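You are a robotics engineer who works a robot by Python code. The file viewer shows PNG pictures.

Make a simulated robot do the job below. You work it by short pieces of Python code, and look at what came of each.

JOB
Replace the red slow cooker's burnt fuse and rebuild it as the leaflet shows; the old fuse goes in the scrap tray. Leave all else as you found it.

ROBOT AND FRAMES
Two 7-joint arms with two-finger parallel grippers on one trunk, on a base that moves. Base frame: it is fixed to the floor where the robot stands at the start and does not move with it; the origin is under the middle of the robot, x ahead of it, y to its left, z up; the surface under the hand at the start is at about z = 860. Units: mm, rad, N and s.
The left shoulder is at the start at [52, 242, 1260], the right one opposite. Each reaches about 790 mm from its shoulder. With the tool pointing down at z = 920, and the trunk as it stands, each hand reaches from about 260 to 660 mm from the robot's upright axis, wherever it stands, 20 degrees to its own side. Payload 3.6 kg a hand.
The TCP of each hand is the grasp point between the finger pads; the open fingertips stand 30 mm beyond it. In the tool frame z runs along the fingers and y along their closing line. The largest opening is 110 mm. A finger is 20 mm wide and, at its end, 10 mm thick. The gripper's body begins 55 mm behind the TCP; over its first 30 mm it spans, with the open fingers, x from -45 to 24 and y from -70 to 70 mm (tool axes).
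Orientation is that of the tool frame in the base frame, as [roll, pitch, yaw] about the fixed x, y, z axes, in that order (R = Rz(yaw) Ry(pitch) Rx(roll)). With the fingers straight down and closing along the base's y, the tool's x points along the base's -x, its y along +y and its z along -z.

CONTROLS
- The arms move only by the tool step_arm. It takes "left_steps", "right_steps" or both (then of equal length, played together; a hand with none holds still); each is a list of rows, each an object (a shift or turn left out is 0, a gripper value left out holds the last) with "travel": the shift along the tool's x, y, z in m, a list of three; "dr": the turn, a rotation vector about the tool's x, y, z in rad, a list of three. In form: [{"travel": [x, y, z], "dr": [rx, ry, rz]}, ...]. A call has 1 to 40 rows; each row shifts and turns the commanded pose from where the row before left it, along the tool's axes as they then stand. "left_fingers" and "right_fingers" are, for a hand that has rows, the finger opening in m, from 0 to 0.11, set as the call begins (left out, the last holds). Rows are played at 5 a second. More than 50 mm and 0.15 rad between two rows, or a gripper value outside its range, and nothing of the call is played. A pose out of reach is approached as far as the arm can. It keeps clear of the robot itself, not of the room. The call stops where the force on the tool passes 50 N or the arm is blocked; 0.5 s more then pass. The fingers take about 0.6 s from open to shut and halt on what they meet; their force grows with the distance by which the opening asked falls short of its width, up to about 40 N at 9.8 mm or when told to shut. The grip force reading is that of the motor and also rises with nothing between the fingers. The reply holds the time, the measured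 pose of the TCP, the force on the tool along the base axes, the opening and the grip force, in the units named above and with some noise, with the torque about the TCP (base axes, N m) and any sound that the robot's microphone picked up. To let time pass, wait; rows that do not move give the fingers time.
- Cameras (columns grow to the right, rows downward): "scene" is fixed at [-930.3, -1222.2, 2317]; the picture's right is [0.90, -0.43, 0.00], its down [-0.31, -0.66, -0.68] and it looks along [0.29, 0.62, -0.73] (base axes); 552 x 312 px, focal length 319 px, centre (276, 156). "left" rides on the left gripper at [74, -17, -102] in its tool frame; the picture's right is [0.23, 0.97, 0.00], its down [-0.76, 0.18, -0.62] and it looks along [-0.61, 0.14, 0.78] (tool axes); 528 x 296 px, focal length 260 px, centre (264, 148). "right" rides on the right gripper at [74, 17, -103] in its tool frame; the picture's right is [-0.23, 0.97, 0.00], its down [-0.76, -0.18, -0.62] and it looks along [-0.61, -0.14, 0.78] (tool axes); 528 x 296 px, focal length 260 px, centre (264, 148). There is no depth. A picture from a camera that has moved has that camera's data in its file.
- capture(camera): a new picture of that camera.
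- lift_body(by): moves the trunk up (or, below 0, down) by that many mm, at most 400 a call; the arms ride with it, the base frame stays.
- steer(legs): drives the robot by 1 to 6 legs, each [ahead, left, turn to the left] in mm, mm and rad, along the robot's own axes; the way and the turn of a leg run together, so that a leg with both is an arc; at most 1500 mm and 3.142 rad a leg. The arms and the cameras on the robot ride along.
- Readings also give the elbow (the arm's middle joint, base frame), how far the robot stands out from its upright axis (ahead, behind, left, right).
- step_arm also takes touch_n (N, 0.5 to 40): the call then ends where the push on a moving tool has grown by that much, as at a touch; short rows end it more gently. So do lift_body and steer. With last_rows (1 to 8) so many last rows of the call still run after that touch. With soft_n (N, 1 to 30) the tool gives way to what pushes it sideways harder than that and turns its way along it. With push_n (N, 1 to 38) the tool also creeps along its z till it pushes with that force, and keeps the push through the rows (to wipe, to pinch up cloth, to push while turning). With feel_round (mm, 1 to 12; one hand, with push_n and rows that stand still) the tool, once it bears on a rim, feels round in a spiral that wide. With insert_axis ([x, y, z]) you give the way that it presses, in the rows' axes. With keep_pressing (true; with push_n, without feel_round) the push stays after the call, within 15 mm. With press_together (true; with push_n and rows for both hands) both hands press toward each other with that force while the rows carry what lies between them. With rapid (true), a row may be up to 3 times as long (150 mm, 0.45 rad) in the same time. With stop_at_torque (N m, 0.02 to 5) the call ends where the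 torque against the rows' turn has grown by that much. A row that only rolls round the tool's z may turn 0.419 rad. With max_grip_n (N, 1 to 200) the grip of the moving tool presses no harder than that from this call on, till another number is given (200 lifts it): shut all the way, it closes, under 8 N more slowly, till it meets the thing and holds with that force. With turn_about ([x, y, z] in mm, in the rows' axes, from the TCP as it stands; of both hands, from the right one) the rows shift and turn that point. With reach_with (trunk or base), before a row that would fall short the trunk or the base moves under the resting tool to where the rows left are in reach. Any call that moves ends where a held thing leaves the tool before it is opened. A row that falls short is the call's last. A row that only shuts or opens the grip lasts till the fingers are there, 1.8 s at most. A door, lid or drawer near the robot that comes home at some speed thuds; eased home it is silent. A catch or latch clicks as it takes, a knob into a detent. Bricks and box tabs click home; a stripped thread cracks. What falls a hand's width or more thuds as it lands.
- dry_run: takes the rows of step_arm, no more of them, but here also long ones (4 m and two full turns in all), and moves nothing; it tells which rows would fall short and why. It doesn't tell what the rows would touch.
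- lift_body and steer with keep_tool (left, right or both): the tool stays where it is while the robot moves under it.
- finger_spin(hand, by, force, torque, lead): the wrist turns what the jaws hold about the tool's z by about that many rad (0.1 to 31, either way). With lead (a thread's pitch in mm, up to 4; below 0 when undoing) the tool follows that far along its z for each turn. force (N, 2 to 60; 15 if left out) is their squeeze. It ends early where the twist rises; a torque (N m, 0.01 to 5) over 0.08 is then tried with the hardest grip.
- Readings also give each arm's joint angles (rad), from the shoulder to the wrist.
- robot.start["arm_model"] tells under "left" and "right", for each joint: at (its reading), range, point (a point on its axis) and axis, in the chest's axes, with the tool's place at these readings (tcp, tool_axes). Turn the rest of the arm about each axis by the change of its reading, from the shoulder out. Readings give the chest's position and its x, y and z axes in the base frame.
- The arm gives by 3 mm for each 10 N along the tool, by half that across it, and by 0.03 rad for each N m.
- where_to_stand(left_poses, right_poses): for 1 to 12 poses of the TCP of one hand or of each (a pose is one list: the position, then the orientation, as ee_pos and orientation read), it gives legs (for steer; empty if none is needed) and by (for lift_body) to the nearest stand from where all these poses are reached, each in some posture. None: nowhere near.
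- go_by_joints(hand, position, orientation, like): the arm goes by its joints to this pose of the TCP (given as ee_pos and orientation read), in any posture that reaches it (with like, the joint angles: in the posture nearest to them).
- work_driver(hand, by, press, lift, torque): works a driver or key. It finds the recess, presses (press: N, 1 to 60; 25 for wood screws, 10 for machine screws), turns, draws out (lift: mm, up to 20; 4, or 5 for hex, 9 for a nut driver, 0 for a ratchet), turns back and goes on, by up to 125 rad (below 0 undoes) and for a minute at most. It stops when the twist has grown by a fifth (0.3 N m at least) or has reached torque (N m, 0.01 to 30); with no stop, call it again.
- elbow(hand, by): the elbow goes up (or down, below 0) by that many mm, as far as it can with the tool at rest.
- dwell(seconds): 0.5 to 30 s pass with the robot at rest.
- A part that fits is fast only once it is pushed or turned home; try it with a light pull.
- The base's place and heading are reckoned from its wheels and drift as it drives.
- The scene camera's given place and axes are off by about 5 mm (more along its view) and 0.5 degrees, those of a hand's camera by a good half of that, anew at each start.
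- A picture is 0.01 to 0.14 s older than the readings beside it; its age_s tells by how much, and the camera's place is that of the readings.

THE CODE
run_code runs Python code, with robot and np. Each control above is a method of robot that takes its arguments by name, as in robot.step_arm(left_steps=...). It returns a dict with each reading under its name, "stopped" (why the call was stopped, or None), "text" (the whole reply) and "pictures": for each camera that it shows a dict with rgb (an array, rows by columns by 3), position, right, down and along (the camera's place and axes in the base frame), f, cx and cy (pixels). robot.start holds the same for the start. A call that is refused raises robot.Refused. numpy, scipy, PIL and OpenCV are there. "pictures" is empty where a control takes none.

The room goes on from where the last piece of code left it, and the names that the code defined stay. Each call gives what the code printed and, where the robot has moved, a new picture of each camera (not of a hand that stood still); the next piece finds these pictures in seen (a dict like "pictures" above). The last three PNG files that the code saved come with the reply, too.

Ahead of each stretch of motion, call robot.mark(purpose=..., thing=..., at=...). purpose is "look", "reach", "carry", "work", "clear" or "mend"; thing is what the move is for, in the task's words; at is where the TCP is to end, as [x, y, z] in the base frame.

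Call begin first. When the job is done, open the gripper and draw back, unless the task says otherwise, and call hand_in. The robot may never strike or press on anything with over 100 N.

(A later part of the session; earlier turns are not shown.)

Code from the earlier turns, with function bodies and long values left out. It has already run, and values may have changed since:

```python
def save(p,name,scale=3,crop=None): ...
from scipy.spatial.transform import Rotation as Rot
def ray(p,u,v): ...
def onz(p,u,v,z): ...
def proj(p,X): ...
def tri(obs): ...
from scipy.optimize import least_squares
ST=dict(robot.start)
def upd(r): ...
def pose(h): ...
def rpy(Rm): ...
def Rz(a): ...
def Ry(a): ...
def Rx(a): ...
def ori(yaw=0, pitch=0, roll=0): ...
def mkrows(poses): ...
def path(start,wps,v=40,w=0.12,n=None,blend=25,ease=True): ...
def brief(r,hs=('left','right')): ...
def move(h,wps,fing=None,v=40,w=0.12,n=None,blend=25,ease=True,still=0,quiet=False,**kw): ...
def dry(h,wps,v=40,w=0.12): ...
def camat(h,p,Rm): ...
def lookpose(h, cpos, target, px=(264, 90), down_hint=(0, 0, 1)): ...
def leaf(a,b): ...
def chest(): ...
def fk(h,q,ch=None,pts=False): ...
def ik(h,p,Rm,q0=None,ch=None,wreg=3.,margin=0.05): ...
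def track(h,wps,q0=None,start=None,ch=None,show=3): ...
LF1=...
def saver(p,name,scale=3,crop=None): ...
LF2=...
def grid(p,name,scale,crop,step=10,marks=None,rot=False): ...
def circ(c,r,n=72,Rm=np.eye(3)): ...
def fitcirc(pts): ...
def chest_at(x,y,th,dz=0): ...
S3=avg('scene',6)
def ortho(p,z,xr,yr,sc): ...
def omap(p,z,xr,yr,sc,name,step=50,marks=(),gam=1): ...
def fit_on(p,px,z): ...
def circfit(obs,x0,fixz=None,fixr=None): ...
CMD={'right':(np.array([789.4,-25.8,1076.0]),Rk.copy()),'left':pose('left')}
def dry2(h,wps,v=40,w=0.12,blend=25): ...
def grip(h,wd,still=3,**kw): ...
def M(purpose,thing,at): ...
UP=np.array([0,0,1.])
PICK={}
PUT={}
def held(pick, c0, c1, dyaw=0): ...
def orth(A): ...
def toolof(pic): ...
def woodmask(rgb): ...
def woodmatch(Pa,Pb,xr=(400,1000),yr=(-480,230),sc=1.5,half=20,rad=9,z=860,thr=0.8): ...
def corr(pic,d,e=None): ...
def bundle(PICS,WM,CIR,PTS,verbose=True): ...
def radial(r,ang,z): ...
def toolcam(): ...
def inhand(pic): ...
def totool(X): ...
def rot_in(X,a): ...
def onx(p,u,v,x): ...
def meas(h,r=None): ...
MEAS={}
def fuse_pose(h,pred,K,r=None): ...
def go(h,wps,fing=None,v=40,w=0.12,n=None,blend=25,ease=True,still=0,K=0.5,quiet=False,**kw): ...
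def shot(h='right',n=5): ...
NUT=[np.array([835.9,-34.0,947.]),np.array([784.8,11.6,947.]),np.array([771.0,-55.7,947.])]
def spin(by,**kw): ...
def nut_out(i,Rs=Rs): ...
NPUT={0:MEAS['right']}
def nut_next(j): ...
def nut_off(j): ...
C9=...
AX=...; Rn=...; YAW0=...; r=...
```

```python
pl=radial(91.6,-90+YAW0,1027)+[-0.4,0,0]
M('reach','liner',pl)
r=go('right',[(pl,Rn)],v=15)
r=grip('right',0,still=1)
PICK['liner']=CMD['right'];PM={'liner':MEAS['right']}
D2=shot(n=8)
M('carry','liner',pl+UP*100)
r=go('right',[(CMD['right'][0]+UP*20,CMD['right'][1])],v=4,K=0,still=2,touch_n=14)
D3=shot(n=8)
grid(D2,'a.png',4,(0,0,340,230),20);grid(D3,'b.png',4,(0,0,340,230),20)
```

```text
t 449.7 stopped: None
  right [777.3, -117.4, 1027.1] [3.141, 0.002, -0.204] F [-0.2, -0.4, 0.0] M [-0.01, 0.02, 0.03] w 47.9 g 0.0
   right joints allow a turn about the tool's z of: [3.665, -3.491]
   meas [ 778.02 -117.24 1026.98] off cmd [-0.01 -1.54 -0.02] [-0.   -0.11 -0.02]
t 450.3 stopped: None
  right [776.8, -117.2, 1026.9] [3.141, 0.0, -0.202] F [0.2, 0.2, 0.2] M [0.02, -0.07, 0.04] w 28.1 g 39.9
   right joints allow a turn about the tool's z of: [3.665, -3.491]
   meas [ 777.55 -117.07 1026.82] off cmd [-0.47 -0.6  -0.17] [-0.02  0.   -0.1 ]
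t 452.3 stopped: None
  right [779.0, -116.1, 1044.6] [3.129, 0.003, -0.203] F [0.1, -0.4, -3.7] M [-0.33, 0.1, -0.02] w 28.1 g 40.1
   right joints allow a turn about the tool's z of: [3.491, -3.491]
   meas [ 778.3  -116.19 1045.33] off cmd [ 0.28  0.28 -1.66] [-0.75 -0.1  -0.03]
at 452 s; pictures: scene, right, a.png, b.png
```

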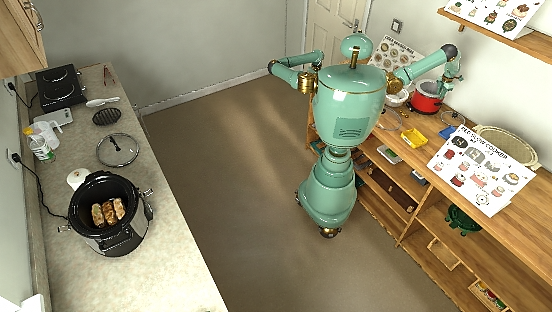

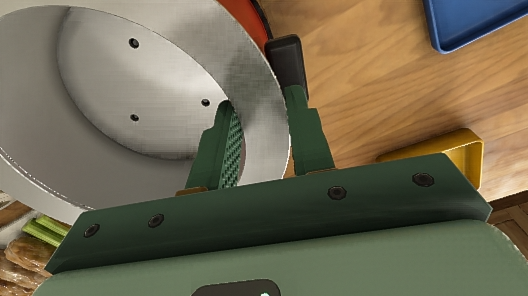

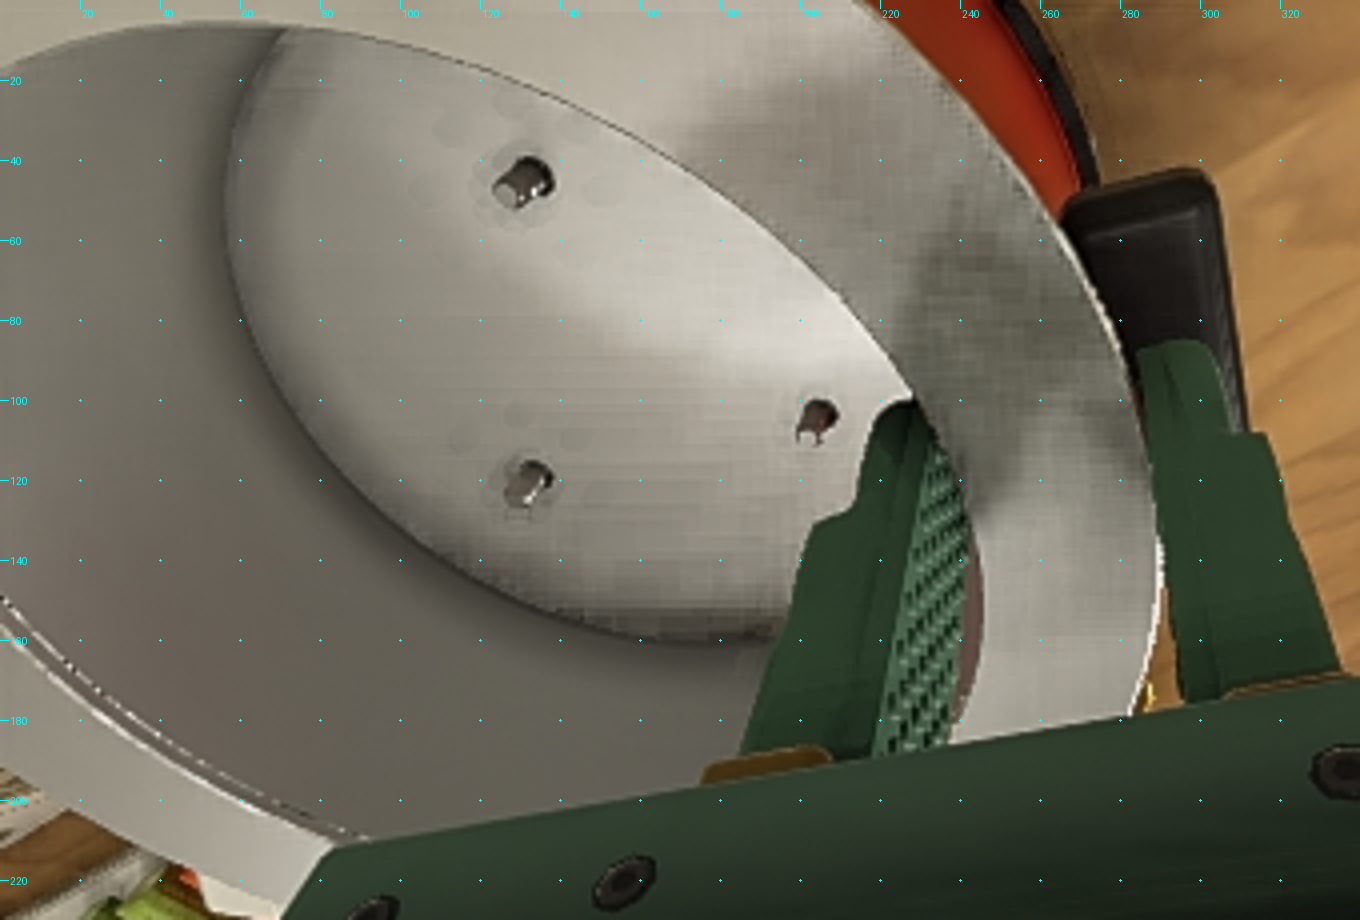

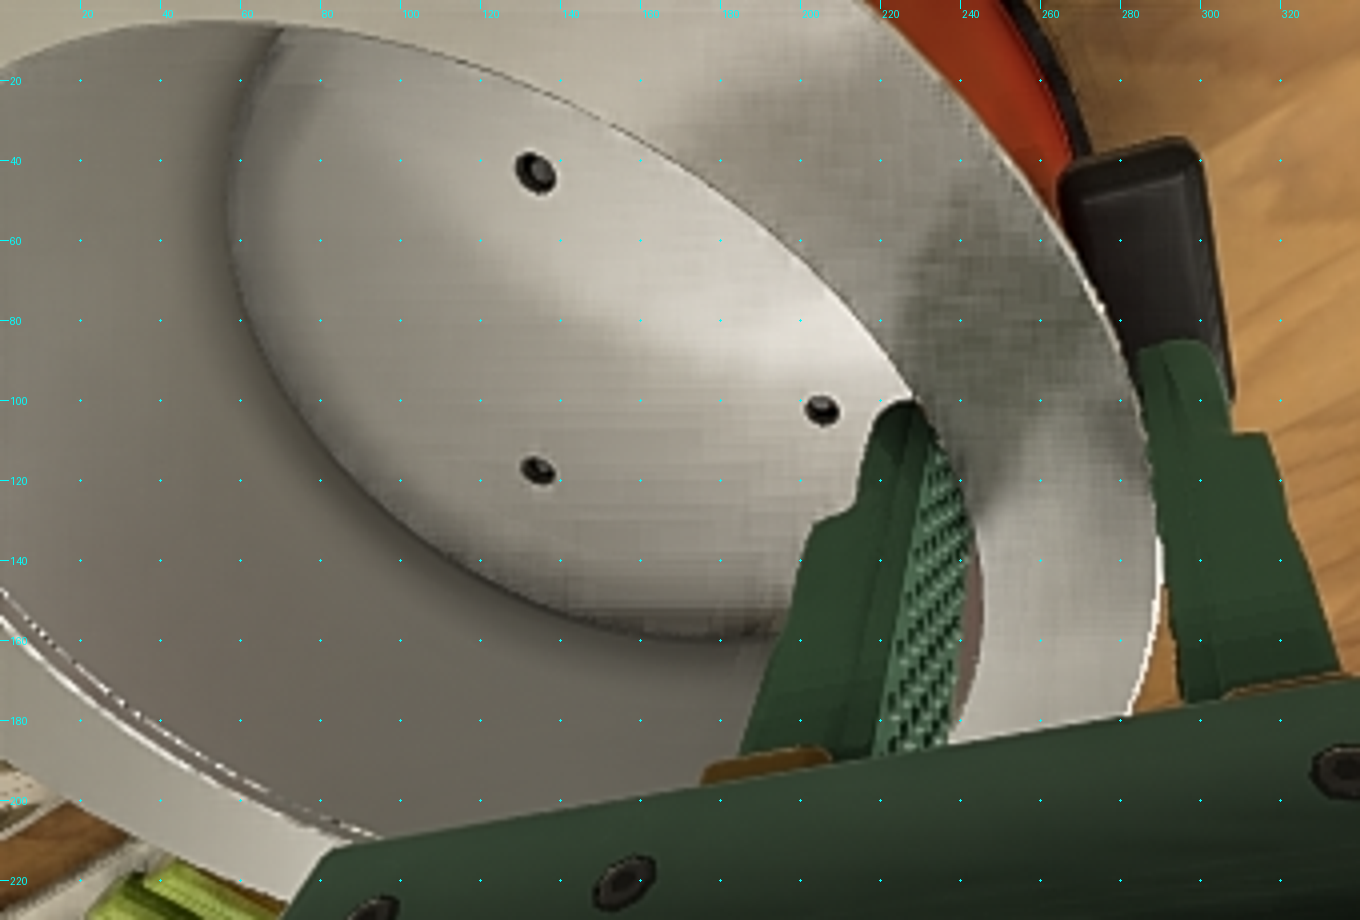

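```python
LN0=np.r_[AX,929.];S1c=np.array([646,-196.])
w1=held(PICK['liner'],LN0,LN0+UP*105)
w2=held(PICK['liner'],LN0,np.r_[S1c,1034])
w3=held(PICK['liner'],LN0,np.r_[S1c,925])
if dry2('right',[w1,w2,w3,held(PICK['liner'],LN0,np.r_[S1c,855])]):
    M('carry','liner',w3[0]-UP*65)
    r=go('right',[w1,w2,w3],v=25,blend=16,K=0.3)
    D4=shot();omap(D4,860,(450,850),(-420,-20),3,'a.png',marks=[circ(np.r_[S1c,860],80)])
    print(ST['right_elbow'],ST['right_joint angles'])
```

```text
14 rows: right hand would fall short: row 10, 11, 12, 13, 14 (row 10: joint 2, 5 at its end (1 is at the shoulder); short by 29.0 mm and 0.0 rad; another posture of the arm reaches the last pose; with reach_with the robot looks for a place from which the rows are in reach)
at 452 s; pictures: scene
```

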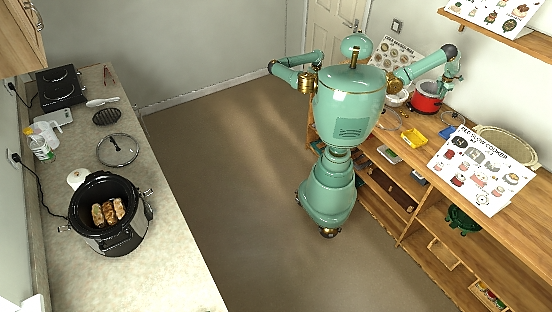

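```python
print(ST['right_elbow'],ST['right_joint angles'],ST['chest position'])
track('right',[w1,w2,w3],show=2)
for dy in(60,40,20,-20,-40,-60,-90):
    w2=held(PICK['liner'],LN0,np.r_[S1c,1034],dy);w3=held(PICK['liner'],LN0,np.r_[S1c,925],dy)
    print(dy,w3[0],dry2('right',[w1,w2,w3,held(PICK['liner'],LN0,np.r_[S1c,855],dy)]))
```

```text
[572.2, -188.1, 1419.8] [-0.049, 2.201, -0.902, 1.562, -0.84, 0.925, 0.386] [85.5, -32.8, 1261.4]
0 [ 779.  -116.1 1044.6] [-0.05  2.2  -0.9   1.56 -0.84  0.93  0.38] 0.0 0.0 elbow [ 571.82 -188.83 1421.14]
2 [ 778.48 -116.3  1091.3 ] [ 0.02  2.29 -0.92  1.57 -0.82  1.03  0.32] 0.0 0.0 elbow [ 553.63 -191.36 1446.14]
4 [ 747.08 -151.31 1131.99] [ 0.18  2.43 -1.07  1.7  -0.81  1.06  0.24] 0.0 0.0 elbow [ 513.15 -214.36 1480.08]
6 [ 695.38 -209.51 1131.99] [ 0.51  2.52 -1.27  1.89 -1.05  1.08  0.3 ] 0.1 0.0 elbow [ 463.55 -281.36 1479.27]
8 [ 643.69 -267.71 1131.99] [ 1.66  2.52 -1.36  2.02 -2.25  2.19  0.09] 0.5 0.001 elbow [ 402.46 -416.04 1266.06]
10 [ 627.02 -286.47 1069.69] [ 2.05  2.52 -1.55  2.   -2.81  2.59 -0.26] 21.6 0.041 elbow [ 410.22 -400.15 1170.92]
12 [ 627.02 -286.47 1022.99] [ 0.81  2.48 -1.74  2.06 -1.35  0.8   0.44] 0.0 0.0 elbow [ 443.33 -345.43 1428.62]
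60 [ 714.86 -257.67 1022.99] True
40 [ 689.61 -277.5  1022.99] True
20 [ 659.11 -287.5  1022.99] True
14 rows: right hand would fall short: row 9, 10, 11, 12, 13, 14 (row 9: joint 2 at its end (1 is at the shoulder); short by 18.0 mm and 0.017 rad; another posture of the arm reaches the last pose; with reach_with the robot looks for a place from which the rows are in reach)
-20 [ 597.22 -274.52 1022.99] False
14 rows: right hand would fall short: row 9, 10, 11, 12, 13, 14 (row 9: joint 2 at its end (1 is at the shoulder); short by 20.0 mm and 0.052 rad; another posture of the arm reaches the last pose; with reach_with the robot looks for a place from which the rows are in reach)
-40 [ 573.31 -253.1  1022.99] False
17 rows: right hand would fall short: row 12, 13, 14, 15, 16, 17 (row 12: joint 2, 6 at its end (1 is at the shoulder); short by 15.0 mm and 0.052 rad; another posture of the arm reaches the last pose; with reach_with the robot looks for a place from which the rows are in reach)
-60 [ 558.16 -224.8  1022.99] False
-90 [ 555.53 -177.02 1022.99] True
at 452 s; pictures: scene
```

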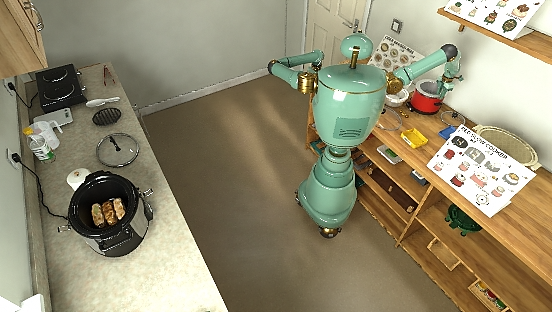

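```python
def onplane(p,u,v,p0,n):
    o,d=ray(p,u,v);return o+d*((np.array(p0)-o)@n)/(d@n)
nw=np.array([np.cos(.115),np.sin(.115),0])
print('bracket foot',onplane(S3,460.5,31,[1005,-215,0],nw),'shelf back',onplane(S3,548,37,[1005,-215,0],nw),onplane(S3,520,27,[1005,-215,0],nw))
zs=onplane(S3,548,37,[1005,-215,0],nw)[2]
print('shelf front',onz(S3,438,10,zs),onz(S3,550,57,zs))
w2=held(PICK['liner'],LN0,np.r_[S1c,1034],30);w3=held(PICK['liner'],LN0,np.r_[S1c,925],30)
track('right',[w1,w2,w3],show=2)
```

```text
bracket foot [ 973.89   54.36 1370.27] shelf back [1025.85 -395.49 1523.05] [1008.96 -249.31 1517.84]
shelf front [ 755.23  101.6  1523.05] [ 844.32 -530.6  1523.05]
0 [ 779.  -116.1 1044.6] [-0.05  2.2  -0.9   1.56 -0.84  0.93  0.38] 0.0 0.0 elbow [ 571.82 -188.83 1421.14]
2 [ 778.46 -116.3  1092.34] [ 0.02  2.29 -0.92  1.57 -0.82  1.03  0.32] 0.0 0.0 elbow [ 553.22 -191.41 1446.64]
4 [ 752.09 -158.51 1131.99] [ 0.21  2.41 -1.08  1.67 -0.85  1.09  0.1 ] 0.0 0.0 elbow [ 514.87 -221.79 1475.  ]
6 [ 710.32 -226.24 1131.99] [ 0.42  2.51 -1.31  1.81 -0.91  1.05 -0.19] 0.0 0.0 elbow [ 473.74 -264.57 1484.04]
8 [ 674.88 -283.71 1110.52] [ 1.14  2.52 -1.46  1.88 -1.66  1.5  -0.28] 0.3 0.001 elbow [ 416.62 -386.12 1379.71]
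10 [ 674.8  -283.84 1038.9 ] [ 1.24  2.44 -1.66  1.89 -1.74  1.33 -0.17] 0.0 0.0 elbow [ 433.51 -391.8  1346.45]
11 [ 674.8  -283.84 1022.99] [ 1.26  2.42 -1.71  1.88 -1.75  1.3  -0.14] 0.0 0.0 elbow [ 437.88 -392.15 1338.81]
at 452 s; pictures: none, as the robot has not moved
```

```python
if dry2('right',[w1,w2,w3,held(PICK['liner'],LN0,np.r_[S1c,855],30)],v=25):
    M('carry','liner',w3[0]-UP*65)
    r=go('right',[w1,w2,w3],v=25,w=0.09,blend=16,K=0.3)
    D4=shot();omap(D4,860,(450,850),(-420,-20),3,'a.png',marks=[circ(np.r_[S1c,860],80)])
    print(ST['right_elbow'],ST['right_joint angles'])
```

```text
t 456.1 stopped: None
  right [675.2, -283.9, 1020.7] [3.134, -0.003, 0.315] F [-1.0, 0.2, -3.9] M [-0.29, -0.09, 0.01] w 28.1 g 40.3
   right joints allow a turn about the tool's z of: [5.061, -2.793]
   meas [ 675.54 -284.76 1021.09] off cmd [ 0.74 -0.92 -1.9 ] [-0.46  0.17  0.28]
[467.0, -349.1, 1403.7] [0.864, 2.374, -1.688, 1.878, -1.365, 0.922, -0.134]
at 456 s; pictures: scene, right, a.png
```

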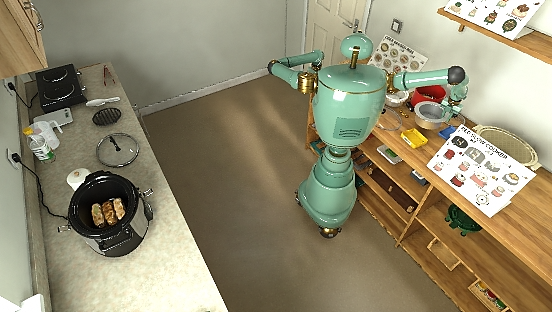

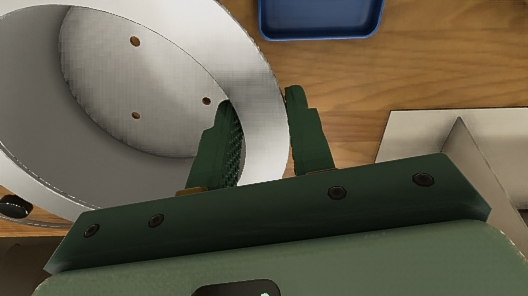

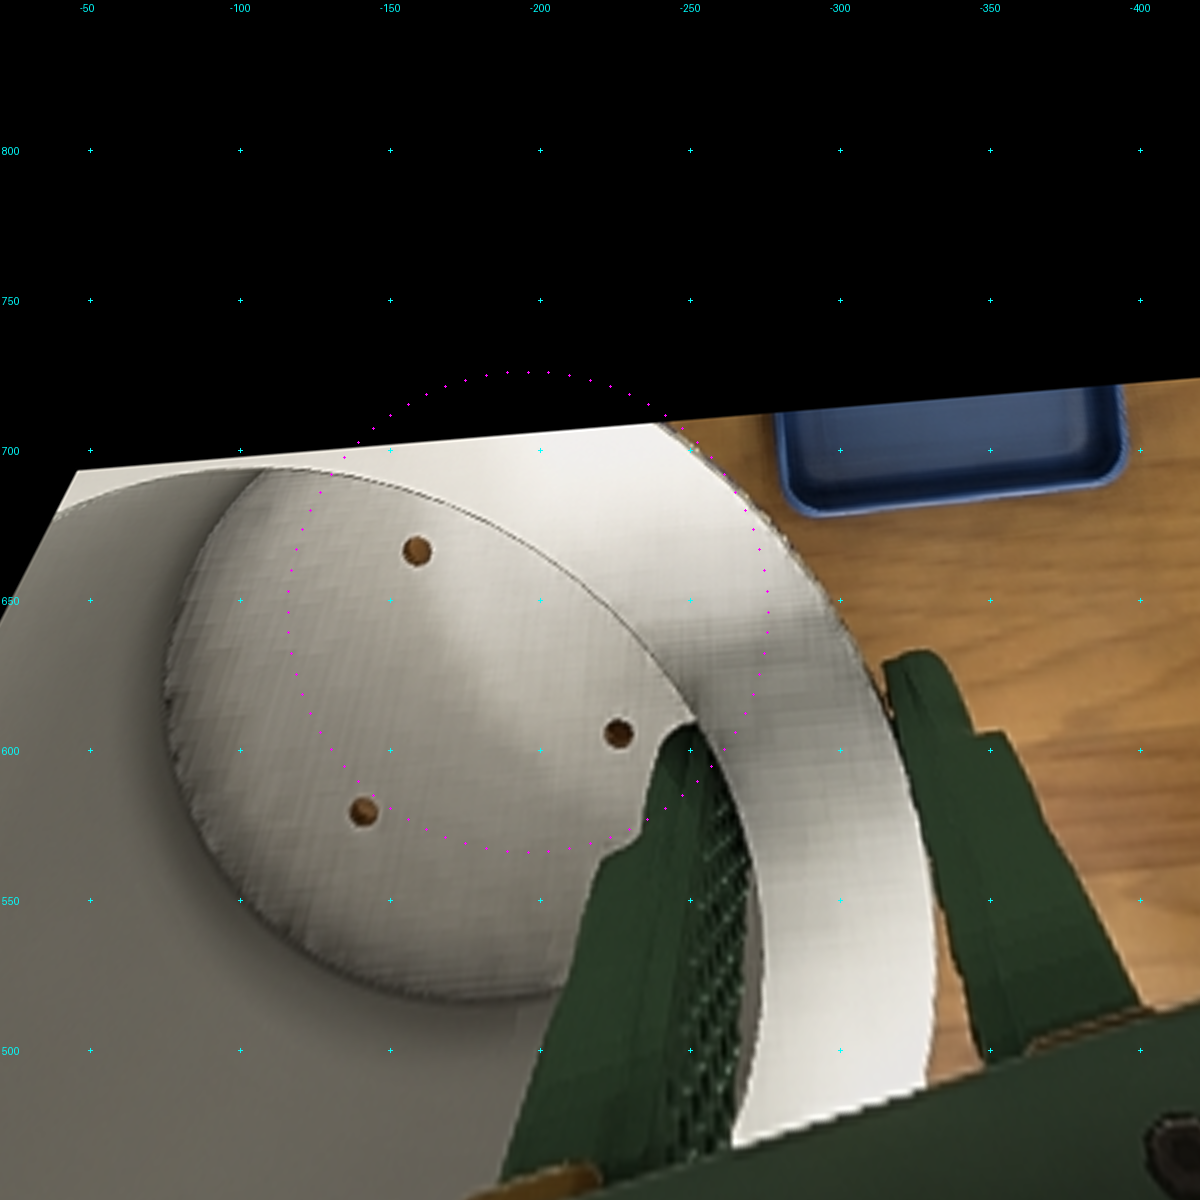

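```python
Rl=w3[1]@Rx(1.5);pl2=w3[0]
r=go('right',[(pl2-UP*53,Rl)],v=15,K=0.3,quiet=True)
r=go('right',[(pl2-UP*75,Rl)],v=2.5,ease=False,touch_n=4)
D5=shot();save(D5,'a.png',2)
```

```text
t 460.1 stopped: stopped in row 7 (right hand): the force on the tool changed by as much as was asked; the commanded pose now lies on the row's line, as far along as the tool got
  right [674.4, -282.7, 959.1] [-3.113, -0.002, 0.323] F [0.4, 0.6, -3.9] M [-0.34, -0.08, -0.01] w 28.1 g 39.9
   right joints allow a turn about the tool's z of: [5.061, -2.793] | stopped in row 7 (right hand): the force on the tool changed by as much as was asked; the commanded pose now lies on the row's line, as far along as the tool got
   meas [ 674.1  -282.37  958.48] off cmd [-0.7   1.47 10.49] [ 0.1   0.05 -0.22]
at 460 s; pictures: scene, right, a.png
```

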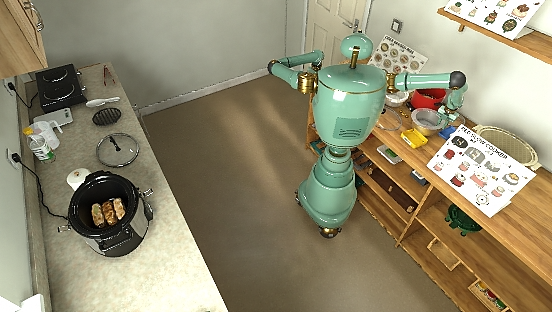

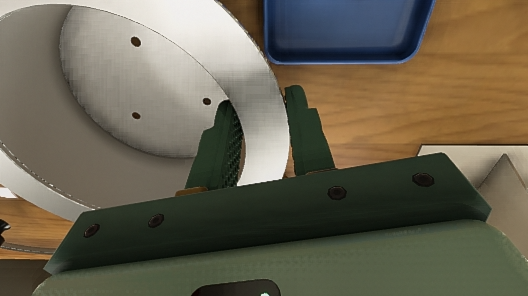

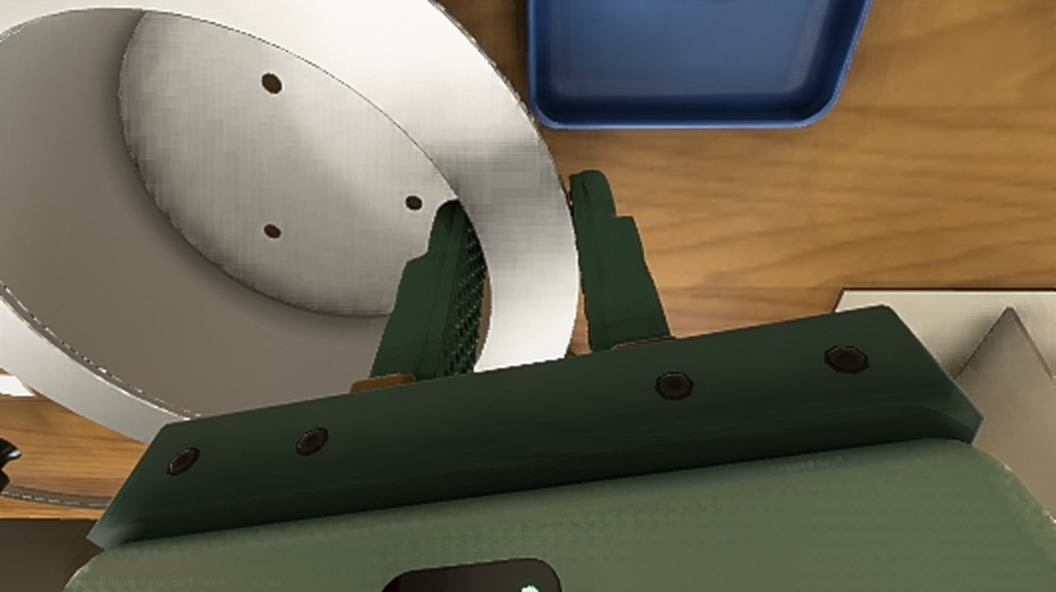

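```python
p,Rm=CMD['right']
r=go('right',[(p-UP*1.3,Rm)],n=1,still=1,K=0)
PUT['liner']=MEAS['right']
M('clear','liner',p+UP*70)
r=grip('right',50,still=2,quiet=True)
D6=shot()
p,Rm=CMD['right']
ph=np.array([805,-24,1078.])
wps=[(p+UP*60,Rm),(np.array([700,-235,1072.]),ori(-168,0)),(ph,Rn)]
if dry2('right',wps):
    M('reach','heater plate',ph)
    r=go('right',wps,v=35)
    E1=shot(n=8)
    grid(E1,'a.png',5,(120,0,420,200),10)
    save(D6,'b.png',2)
```

```text
t 460.5 stopped: None
  right [674.4, -282.7, 958.9] [-3.113, -0.002, 0.323] F [0.5, -0.3, -1.6] M [-0.3, -0.09, -0.03] w 28.1 g 40.0
   right joints allow a turn about the tool's z of: [5.061, -2.793]
   meas [ 674.08 -282.38  958.29] off cmd [-0.02 -0.01  1.11] [ 0.01 -0.01  0.02]
t 464.3 stopped: None
  right [806.6, -22.7, 1078.9] [3.138, 0.005, -0.211] F [0.5, 0.4, 0.0] M [-0.02, -0.01, -0.02] w 50.4 g 0.0
   right joints allow a turn about the tool's z of: [2.443, -3.491]
   meas [ 806.83  -23.37 1078.47] off cmd [1.83 0.63 0.47] [-0.21 -0.3   0.43]
at 464 s; pictures: scene, right, a.png, b.png
```

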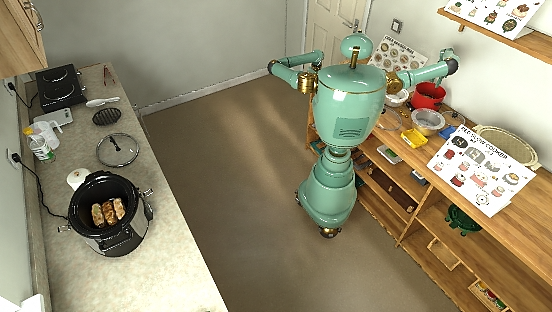

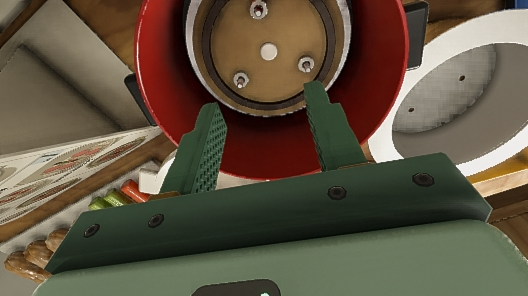

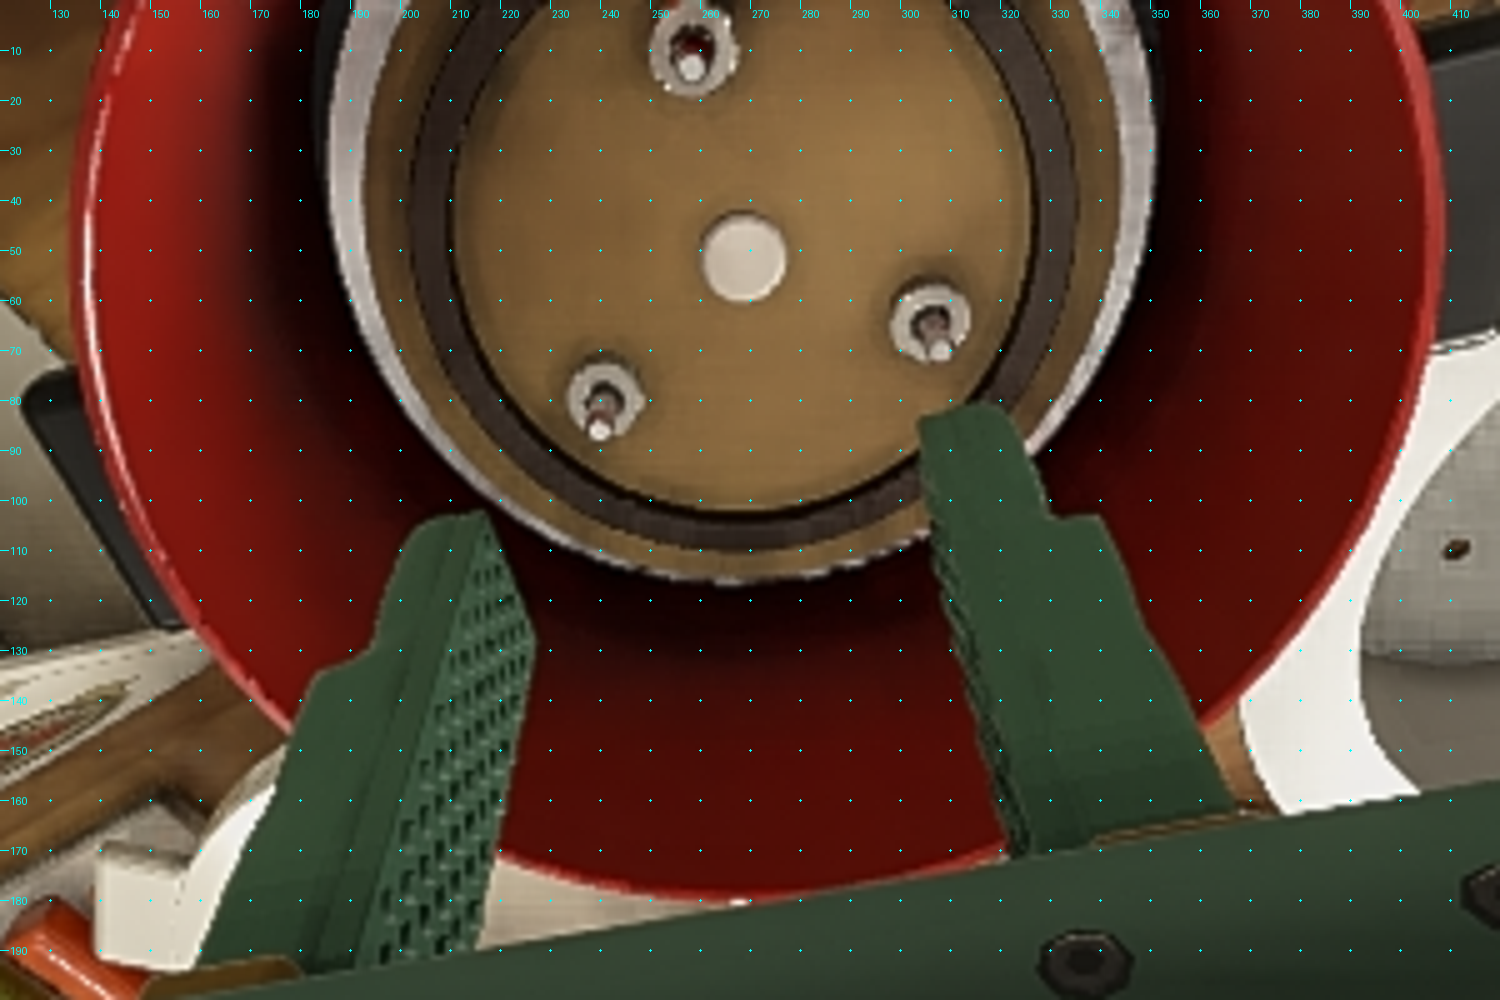

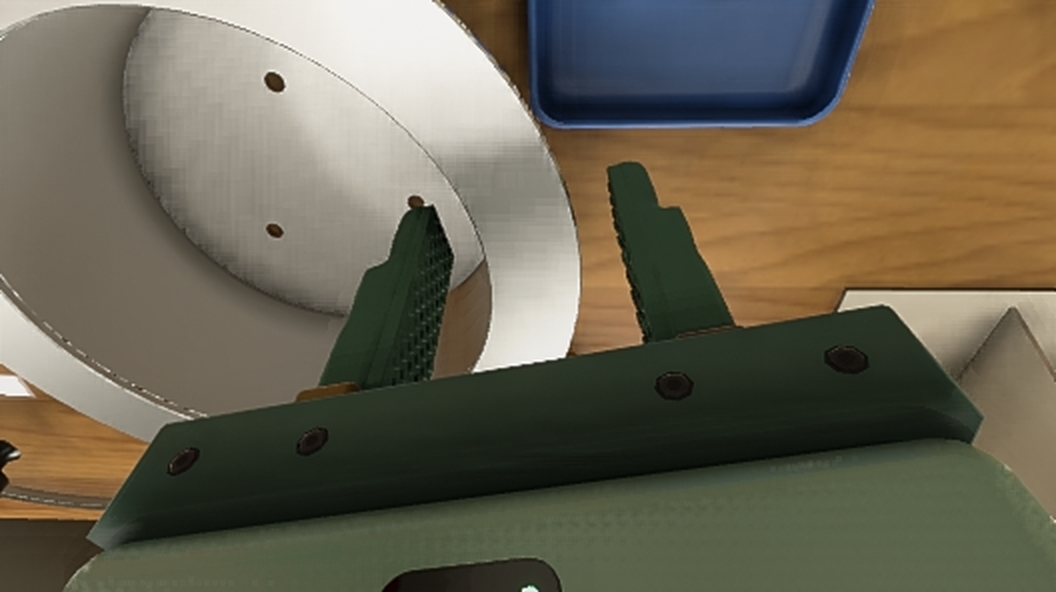

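```python
def zfit(p,px,c=None):
    c=AX if c is None else c
    def f(x): return [np.linalg.norm(onz(p,u,v,x[0])[:2]-c-np.array([0.2,0.98])*x[2])-x[1] for u,v in px]+[x[2]/1.0*0.5]
    s=least_squares(f,[920,60,0]);return s.x,np.sqrt(np.mean(s.fun**2))
print('plate',zfit(E1,[(199,0),(193.5,20),(192.3,40),(196,63),(205,83),(222,102),(245,113.5),(268,116),(290,112.5),(304,106),(330,81),(340,62),(344.5,38),(342,15),(336,0)]))
print('ring out',zfit(E1,[(211,0),(203.5,20),(201.7,42),(206,66),(218,87),(240,104),(267,110.3),(290,106),(322,82),(332,62),(335.5,40),(332,18),(323,0)]))
print('ring in top',zfit(E1,[(220,0),(211.5,22),(209.3,44),(214,66),(226,86),(245,100),(268,104.3),(290,100),(317,78),(326,58),(327.5,40),(324,20),(313,0)]))
print('ring in bottom',zfit(E1,[(222,0),(213,22),(211.3,44),(216,66),(228,85),(246,98),(268,102),(290,97.5),(315,77),(324,58),(326,40),(322.5,20),(312,0)]))
print('shield',zfit(E1,[(189,0),(185.7,22),(186,42),(191,65),(203,87),(218,102),(328,90),(342,70),(349.5,46),(351,26),(347,0)]))
print('shell top out',zfit(E1,[(142,0),(135,30),(134,60),(141,95),(157,125),(178,148),(220,173),(268,181.5),(320,172),(362,146),(392,111),(405,76),(409,45),(406,16),(401,0)]))
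print('shell top in',zfit(E1,[(146,0),(139.5,30),(138.5,60),(145,95),(160,123),(180,146),(220,170),(268,178),(319,169.5),(359,143),(388,110),(401,75),(405,45),(402,16),(397,0)]))
print('knob',zfit(E1,[(260,51),(262.5,45.5),(268.5,42.7),(275,45.5),(277.3,51.5),(275,57.5),(268.5,60.2),(262.5,57.5)]))
for z in(920,925,930,940):
    N=np.array([onz(E1,u,v,z) for u,v in[(258.7,10),(241,80.3),(306.2,64.7)]]);c=N.mean(0);print(z,'bush',c,np.linalg.norm(N-c,axis=1),np.linalg.norm(onz(E1,233.3,80,z)-onz(E1,248.7,80,z)))
for z in(935,940,945):
    N=np.array([onz(E1,u,v,z) for u,v in[(258.3,13.3),(240,85.8),(307.8,69.8)]]);c=N.mean(0);print(z,'stud',c,np.linalg.norm(N-c,axis=1))
grid(E1,'a.png',10,(220,0,350,120),10)
saver(LF1,'b.png',16,(25,165,85,230));saver(LF2,'c.png',16,(175,85,245,160))
```

```text
plate (array([923.09,  75.22,   1.41]), np.float64(0.6743680242532908))
ring out (array([923.71,  66.46,   0.98]), np.float64(0.685229579670688))
ring in top (array([921.82,  59.75,   0.9 ]), np.float64(1.0438933545932925))
ring in bottom (array([918.18,  58.74,   0.78]), np.float64(1.0129403301931312))
shield (array([912.8 ,  84.19,   1.16]), np.float64(0.6269443139142397))
shell top out (array([1008.42,   97.19,    0.59]), np.float64(0.2697904422932908))
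shell top in (array([1005.69,   95.66,    0.62]), np.float64(0.589592514908694))
knob (array([924.49,   8.57,   0.41]), np.float64(0.09164654171192536))
920 bush [793.82 -24.13 920.  ] [41.08 41.15 40.91] 16.66538173330113
925 bush [795.4  -24.76 925.  ] [40.31 40.38 40.15] 16.352641559468562
930 bush [796.97 -25.38 930.  ] [39.54 39.61 39.38] 16.03990138563594
940 bush [800.12 -26.62 940.  ] [38.   38.06 37.84] 15.41442103797079
935 stud [794.33 -24.14 935.  ] [40.84 40.9  40.69]
940 stud [795.99 -24.8  940.  ] [40.03 40.09 39.88]
945 stud [797.65 -25.46 945.  ] [39.22 39.28 39.07]
at 464 s; pictures: a.png, b.png, c.png
```

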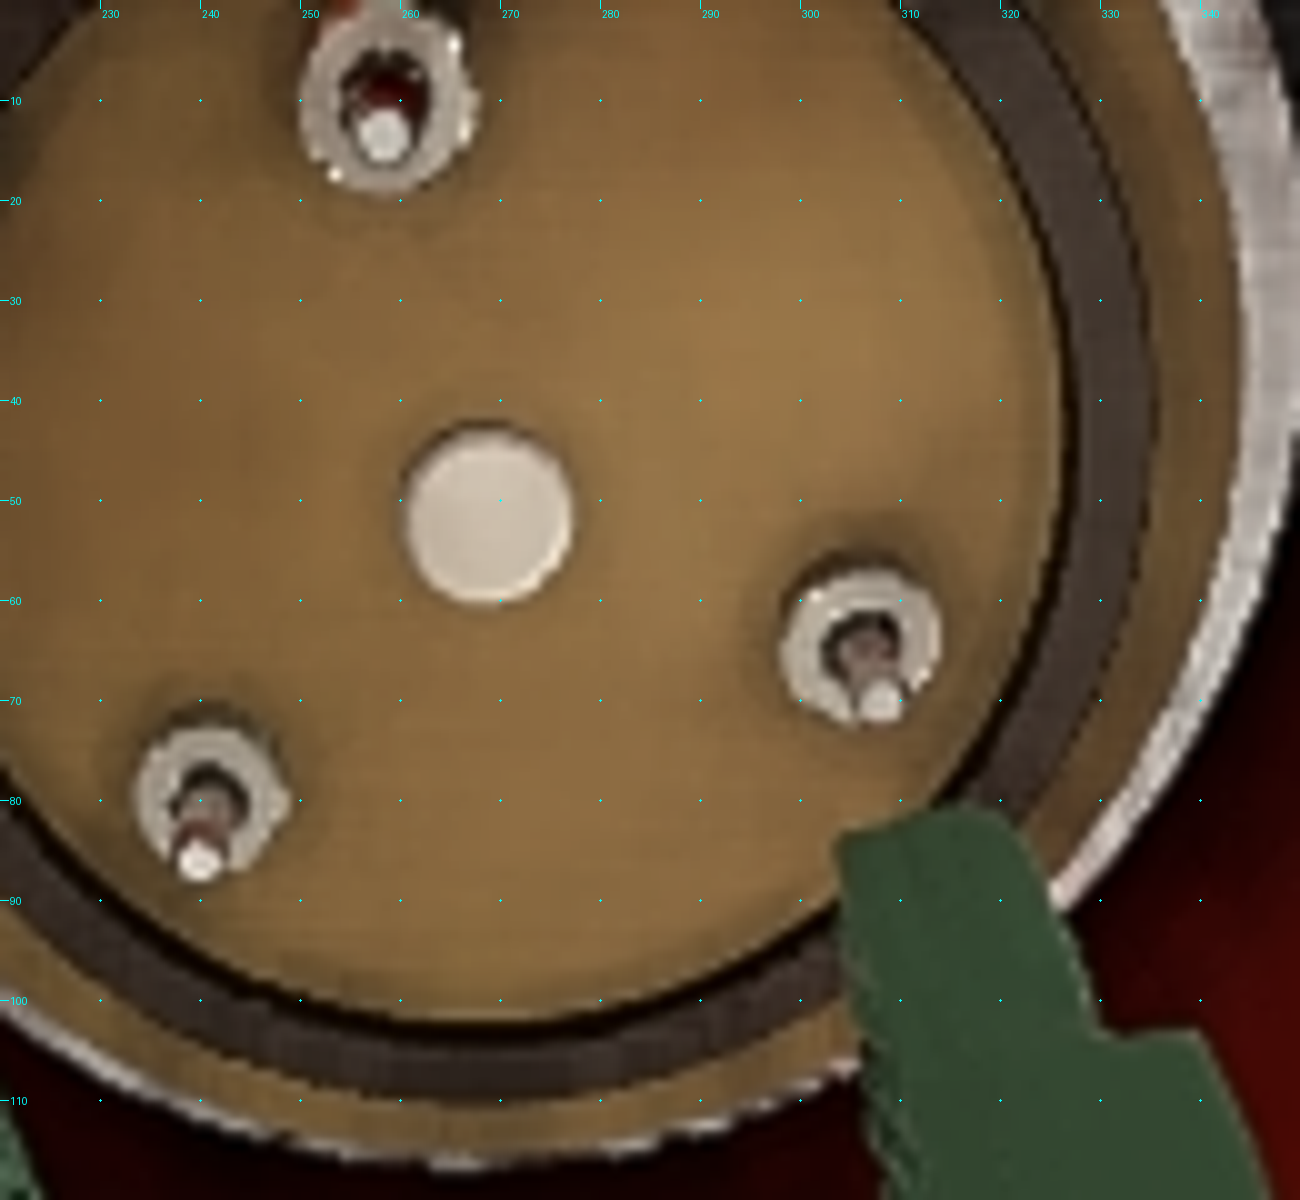

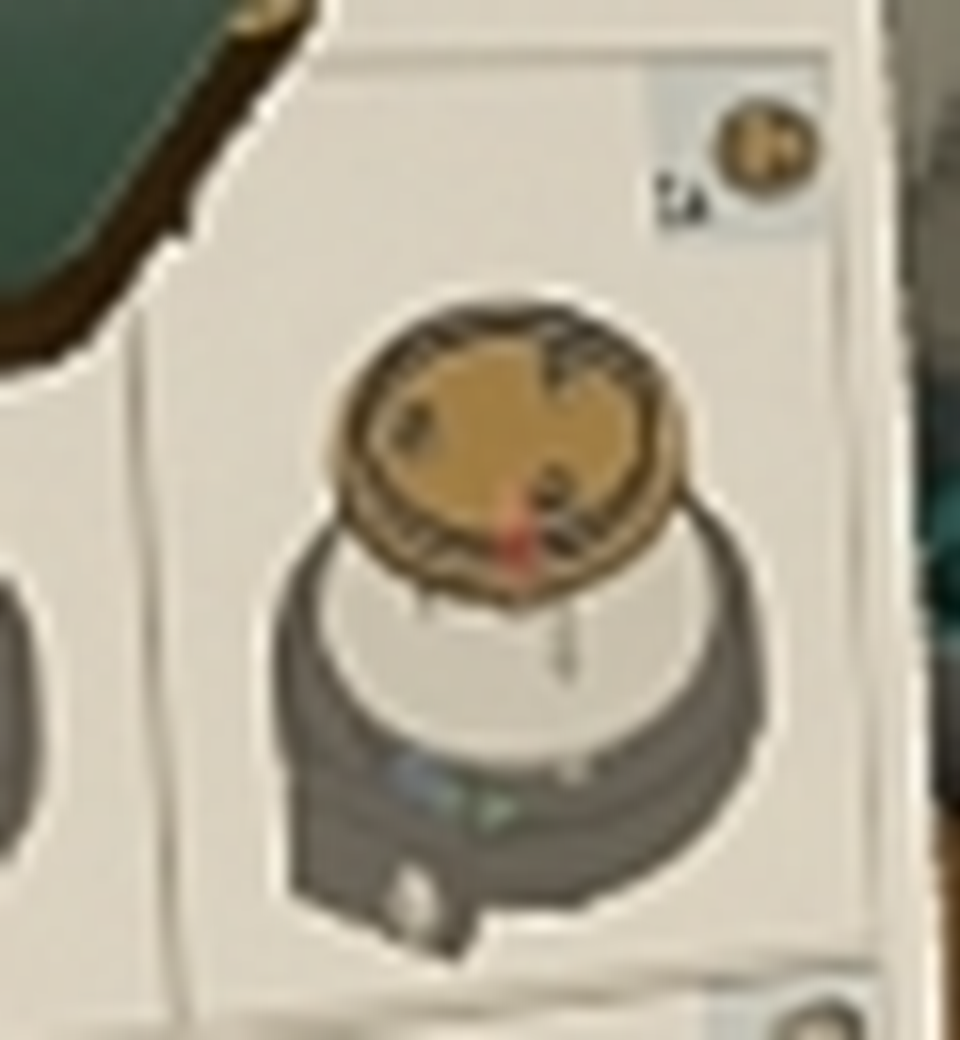

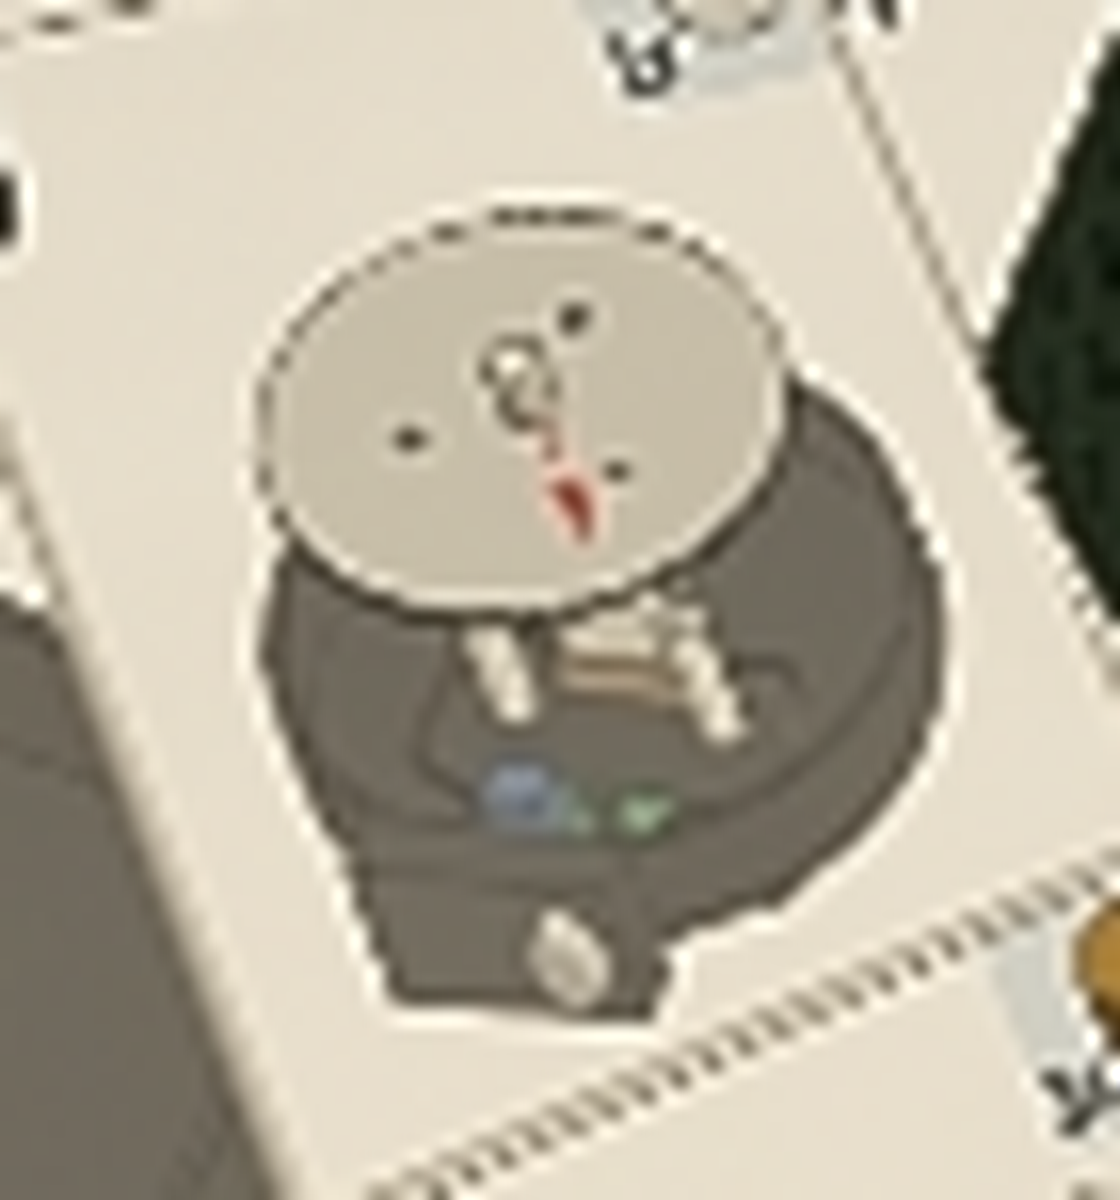

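```python
def blob(pic,u,v,rad=6,dark=True,ch=None):
    g=np.asarray(pic['rgb'],float);g=g.mean(2) if ch is None else g[...,ch]
    for it in range(3):
        U,V=np.meshgrid(np.arange(g.shape[1])+.5,np.arange(g.shape[0])+.5);d=np.hypot(U-u,V-v)
        m=d<rad;bg=np.median(g[(d>=rad)&(d<rad+2)]);s=(bg-g if dark else g-bg)*m;t=s.max()
        wgt=np.clip((s-0.3*t)/(0.3*t),0,1);u,v=(wgt*U).sum()/wgt.sum(),(wgt*V).sum()/wgt.sum()
    return u,v
H=np.array([onz(D6,*blob(D6,u,v,8),862) for u,v in[(137.3,41),(137.6,115.3),(208,101.3)]]);LINC=H.mean(0);print(H,LINC,np.linalg.norm(H-LINC,axis=1),np.degrees(np.arctan2(*(H-LINC)[:,[1,0]].T)))
AX=np.array([796.8,-25.6])
ps=radial(96.3,-90+YAW0,1015)
M('reach','red shell',ps)
r=go('right',[(ps+UP*50,Rn),(ps,Rn)],fing=22,v=25,blend=14)
E2=shot(n=6);grid(E2,'a.png',4,(0,0,340,230),20,marks=[circ(np.r_[AX,1006],98),circ(np.r_[AX,1006],95.5)])
```

```text
[[ 683.05 -182.68  862.  ]
 [ 615.05 -168.55  862.  ]
 [ 631.99 -235.64  862.  ]] [ 643.36 -195.62  862.  ] [41.75 39.18 41.61] [  18.07  136.28 -105.86]
t 466.9 stopped: None
  right [779.0, -119.7, 1015.3] [-3.138, -0.005, -0.202] F [0.4, -0.7, -0.4] M [0.02, 0.02, 0.01] w 22.3 g 0.0
   right joints allow a turn about the tool's z of: [2.443, -3.491]
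   meas [ 779.17 -119.3  1015.1 ] off cmd [1.9 0.6 0.1] [ 0.21  0.32 -0.15]
at 467 s; pictures: scene, right, a.png
```

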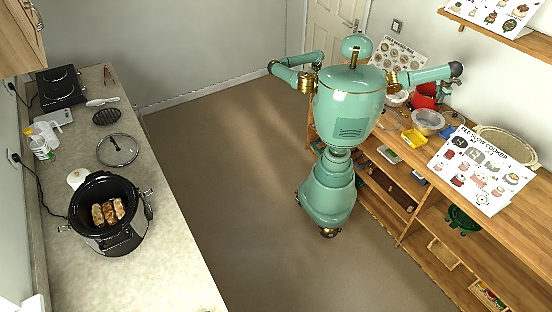

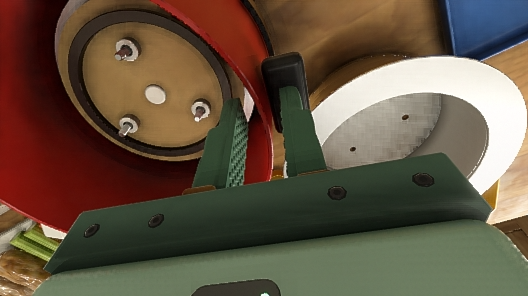

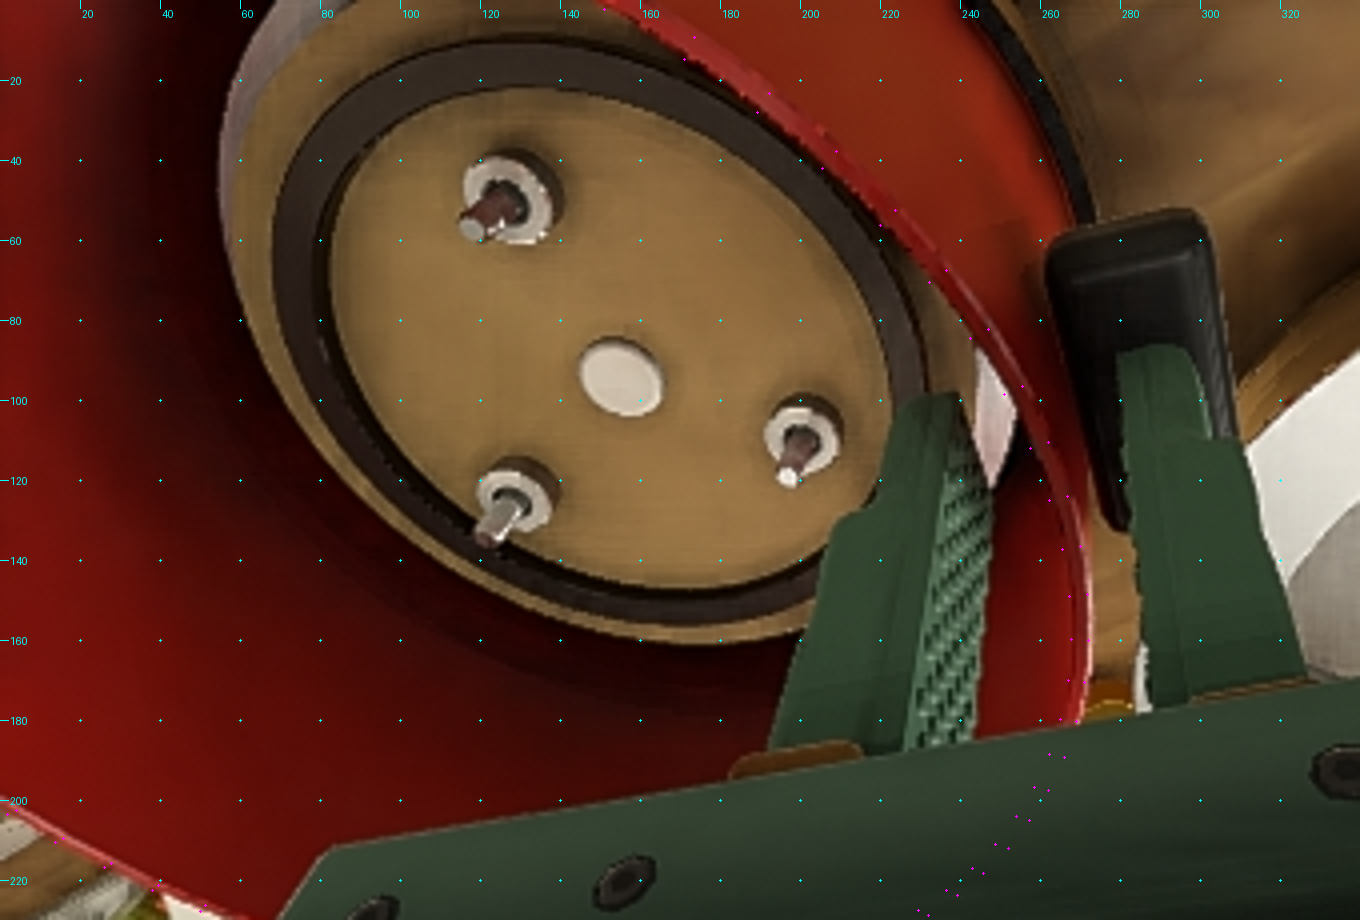

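```python
CMD['right']=MEAS['right']
r=go('right',[(ps,Rn)],n=1,quiet=True,K=0.3)
r=grip('right',0,still=1)
PICK['shell']=CMD['right'];PM['shell']=MEAS['right']
E3=shot(n=6)
M('carry','red shell',ps+UP*90)
r=go('right',[(CMD['right'][0]+UP*20,CMD['right'][1])],v=4,K=0,still=2,touch_n=12)
E4=shot(n=6)
save(E3,'a.png',2.5);save(E4,'b.png',2.5)
```

```text
t 468.1 stopped: None
  right [776.4, -120.3, 1014.7] [3.139, 0.006, -0.21] F [0.3, -0.4, 0.9] M [0.05, -0.01, -0.01] w 2.8 g 40.4
   right joints allow a turn about the tool's z of: [2.443, -3.491]
   meas [ 775.99 -120.25 1014.42] off cmd [-0.83 -0.28 -0.43] [-0.11 -0.23  0.29]
t 470.1 stopped: None
  right [775.9, -122.1, 1032.5] [3.136, 0.004, -0.213] F [0.6, 1.3, -4.1] M [-0.09, 0.03, -0.02] w 2.9 g 40.0
   right joints allow a turn about the tool's z of: [2.443, -3.491]
   meas [ 775.95 -121.91 1032.28] off cmd [-0.87 -1.94 -2.57] [-0.28 -0.2   0.36]
at 470 s; pictures: scene, right, a.png, b.png
```

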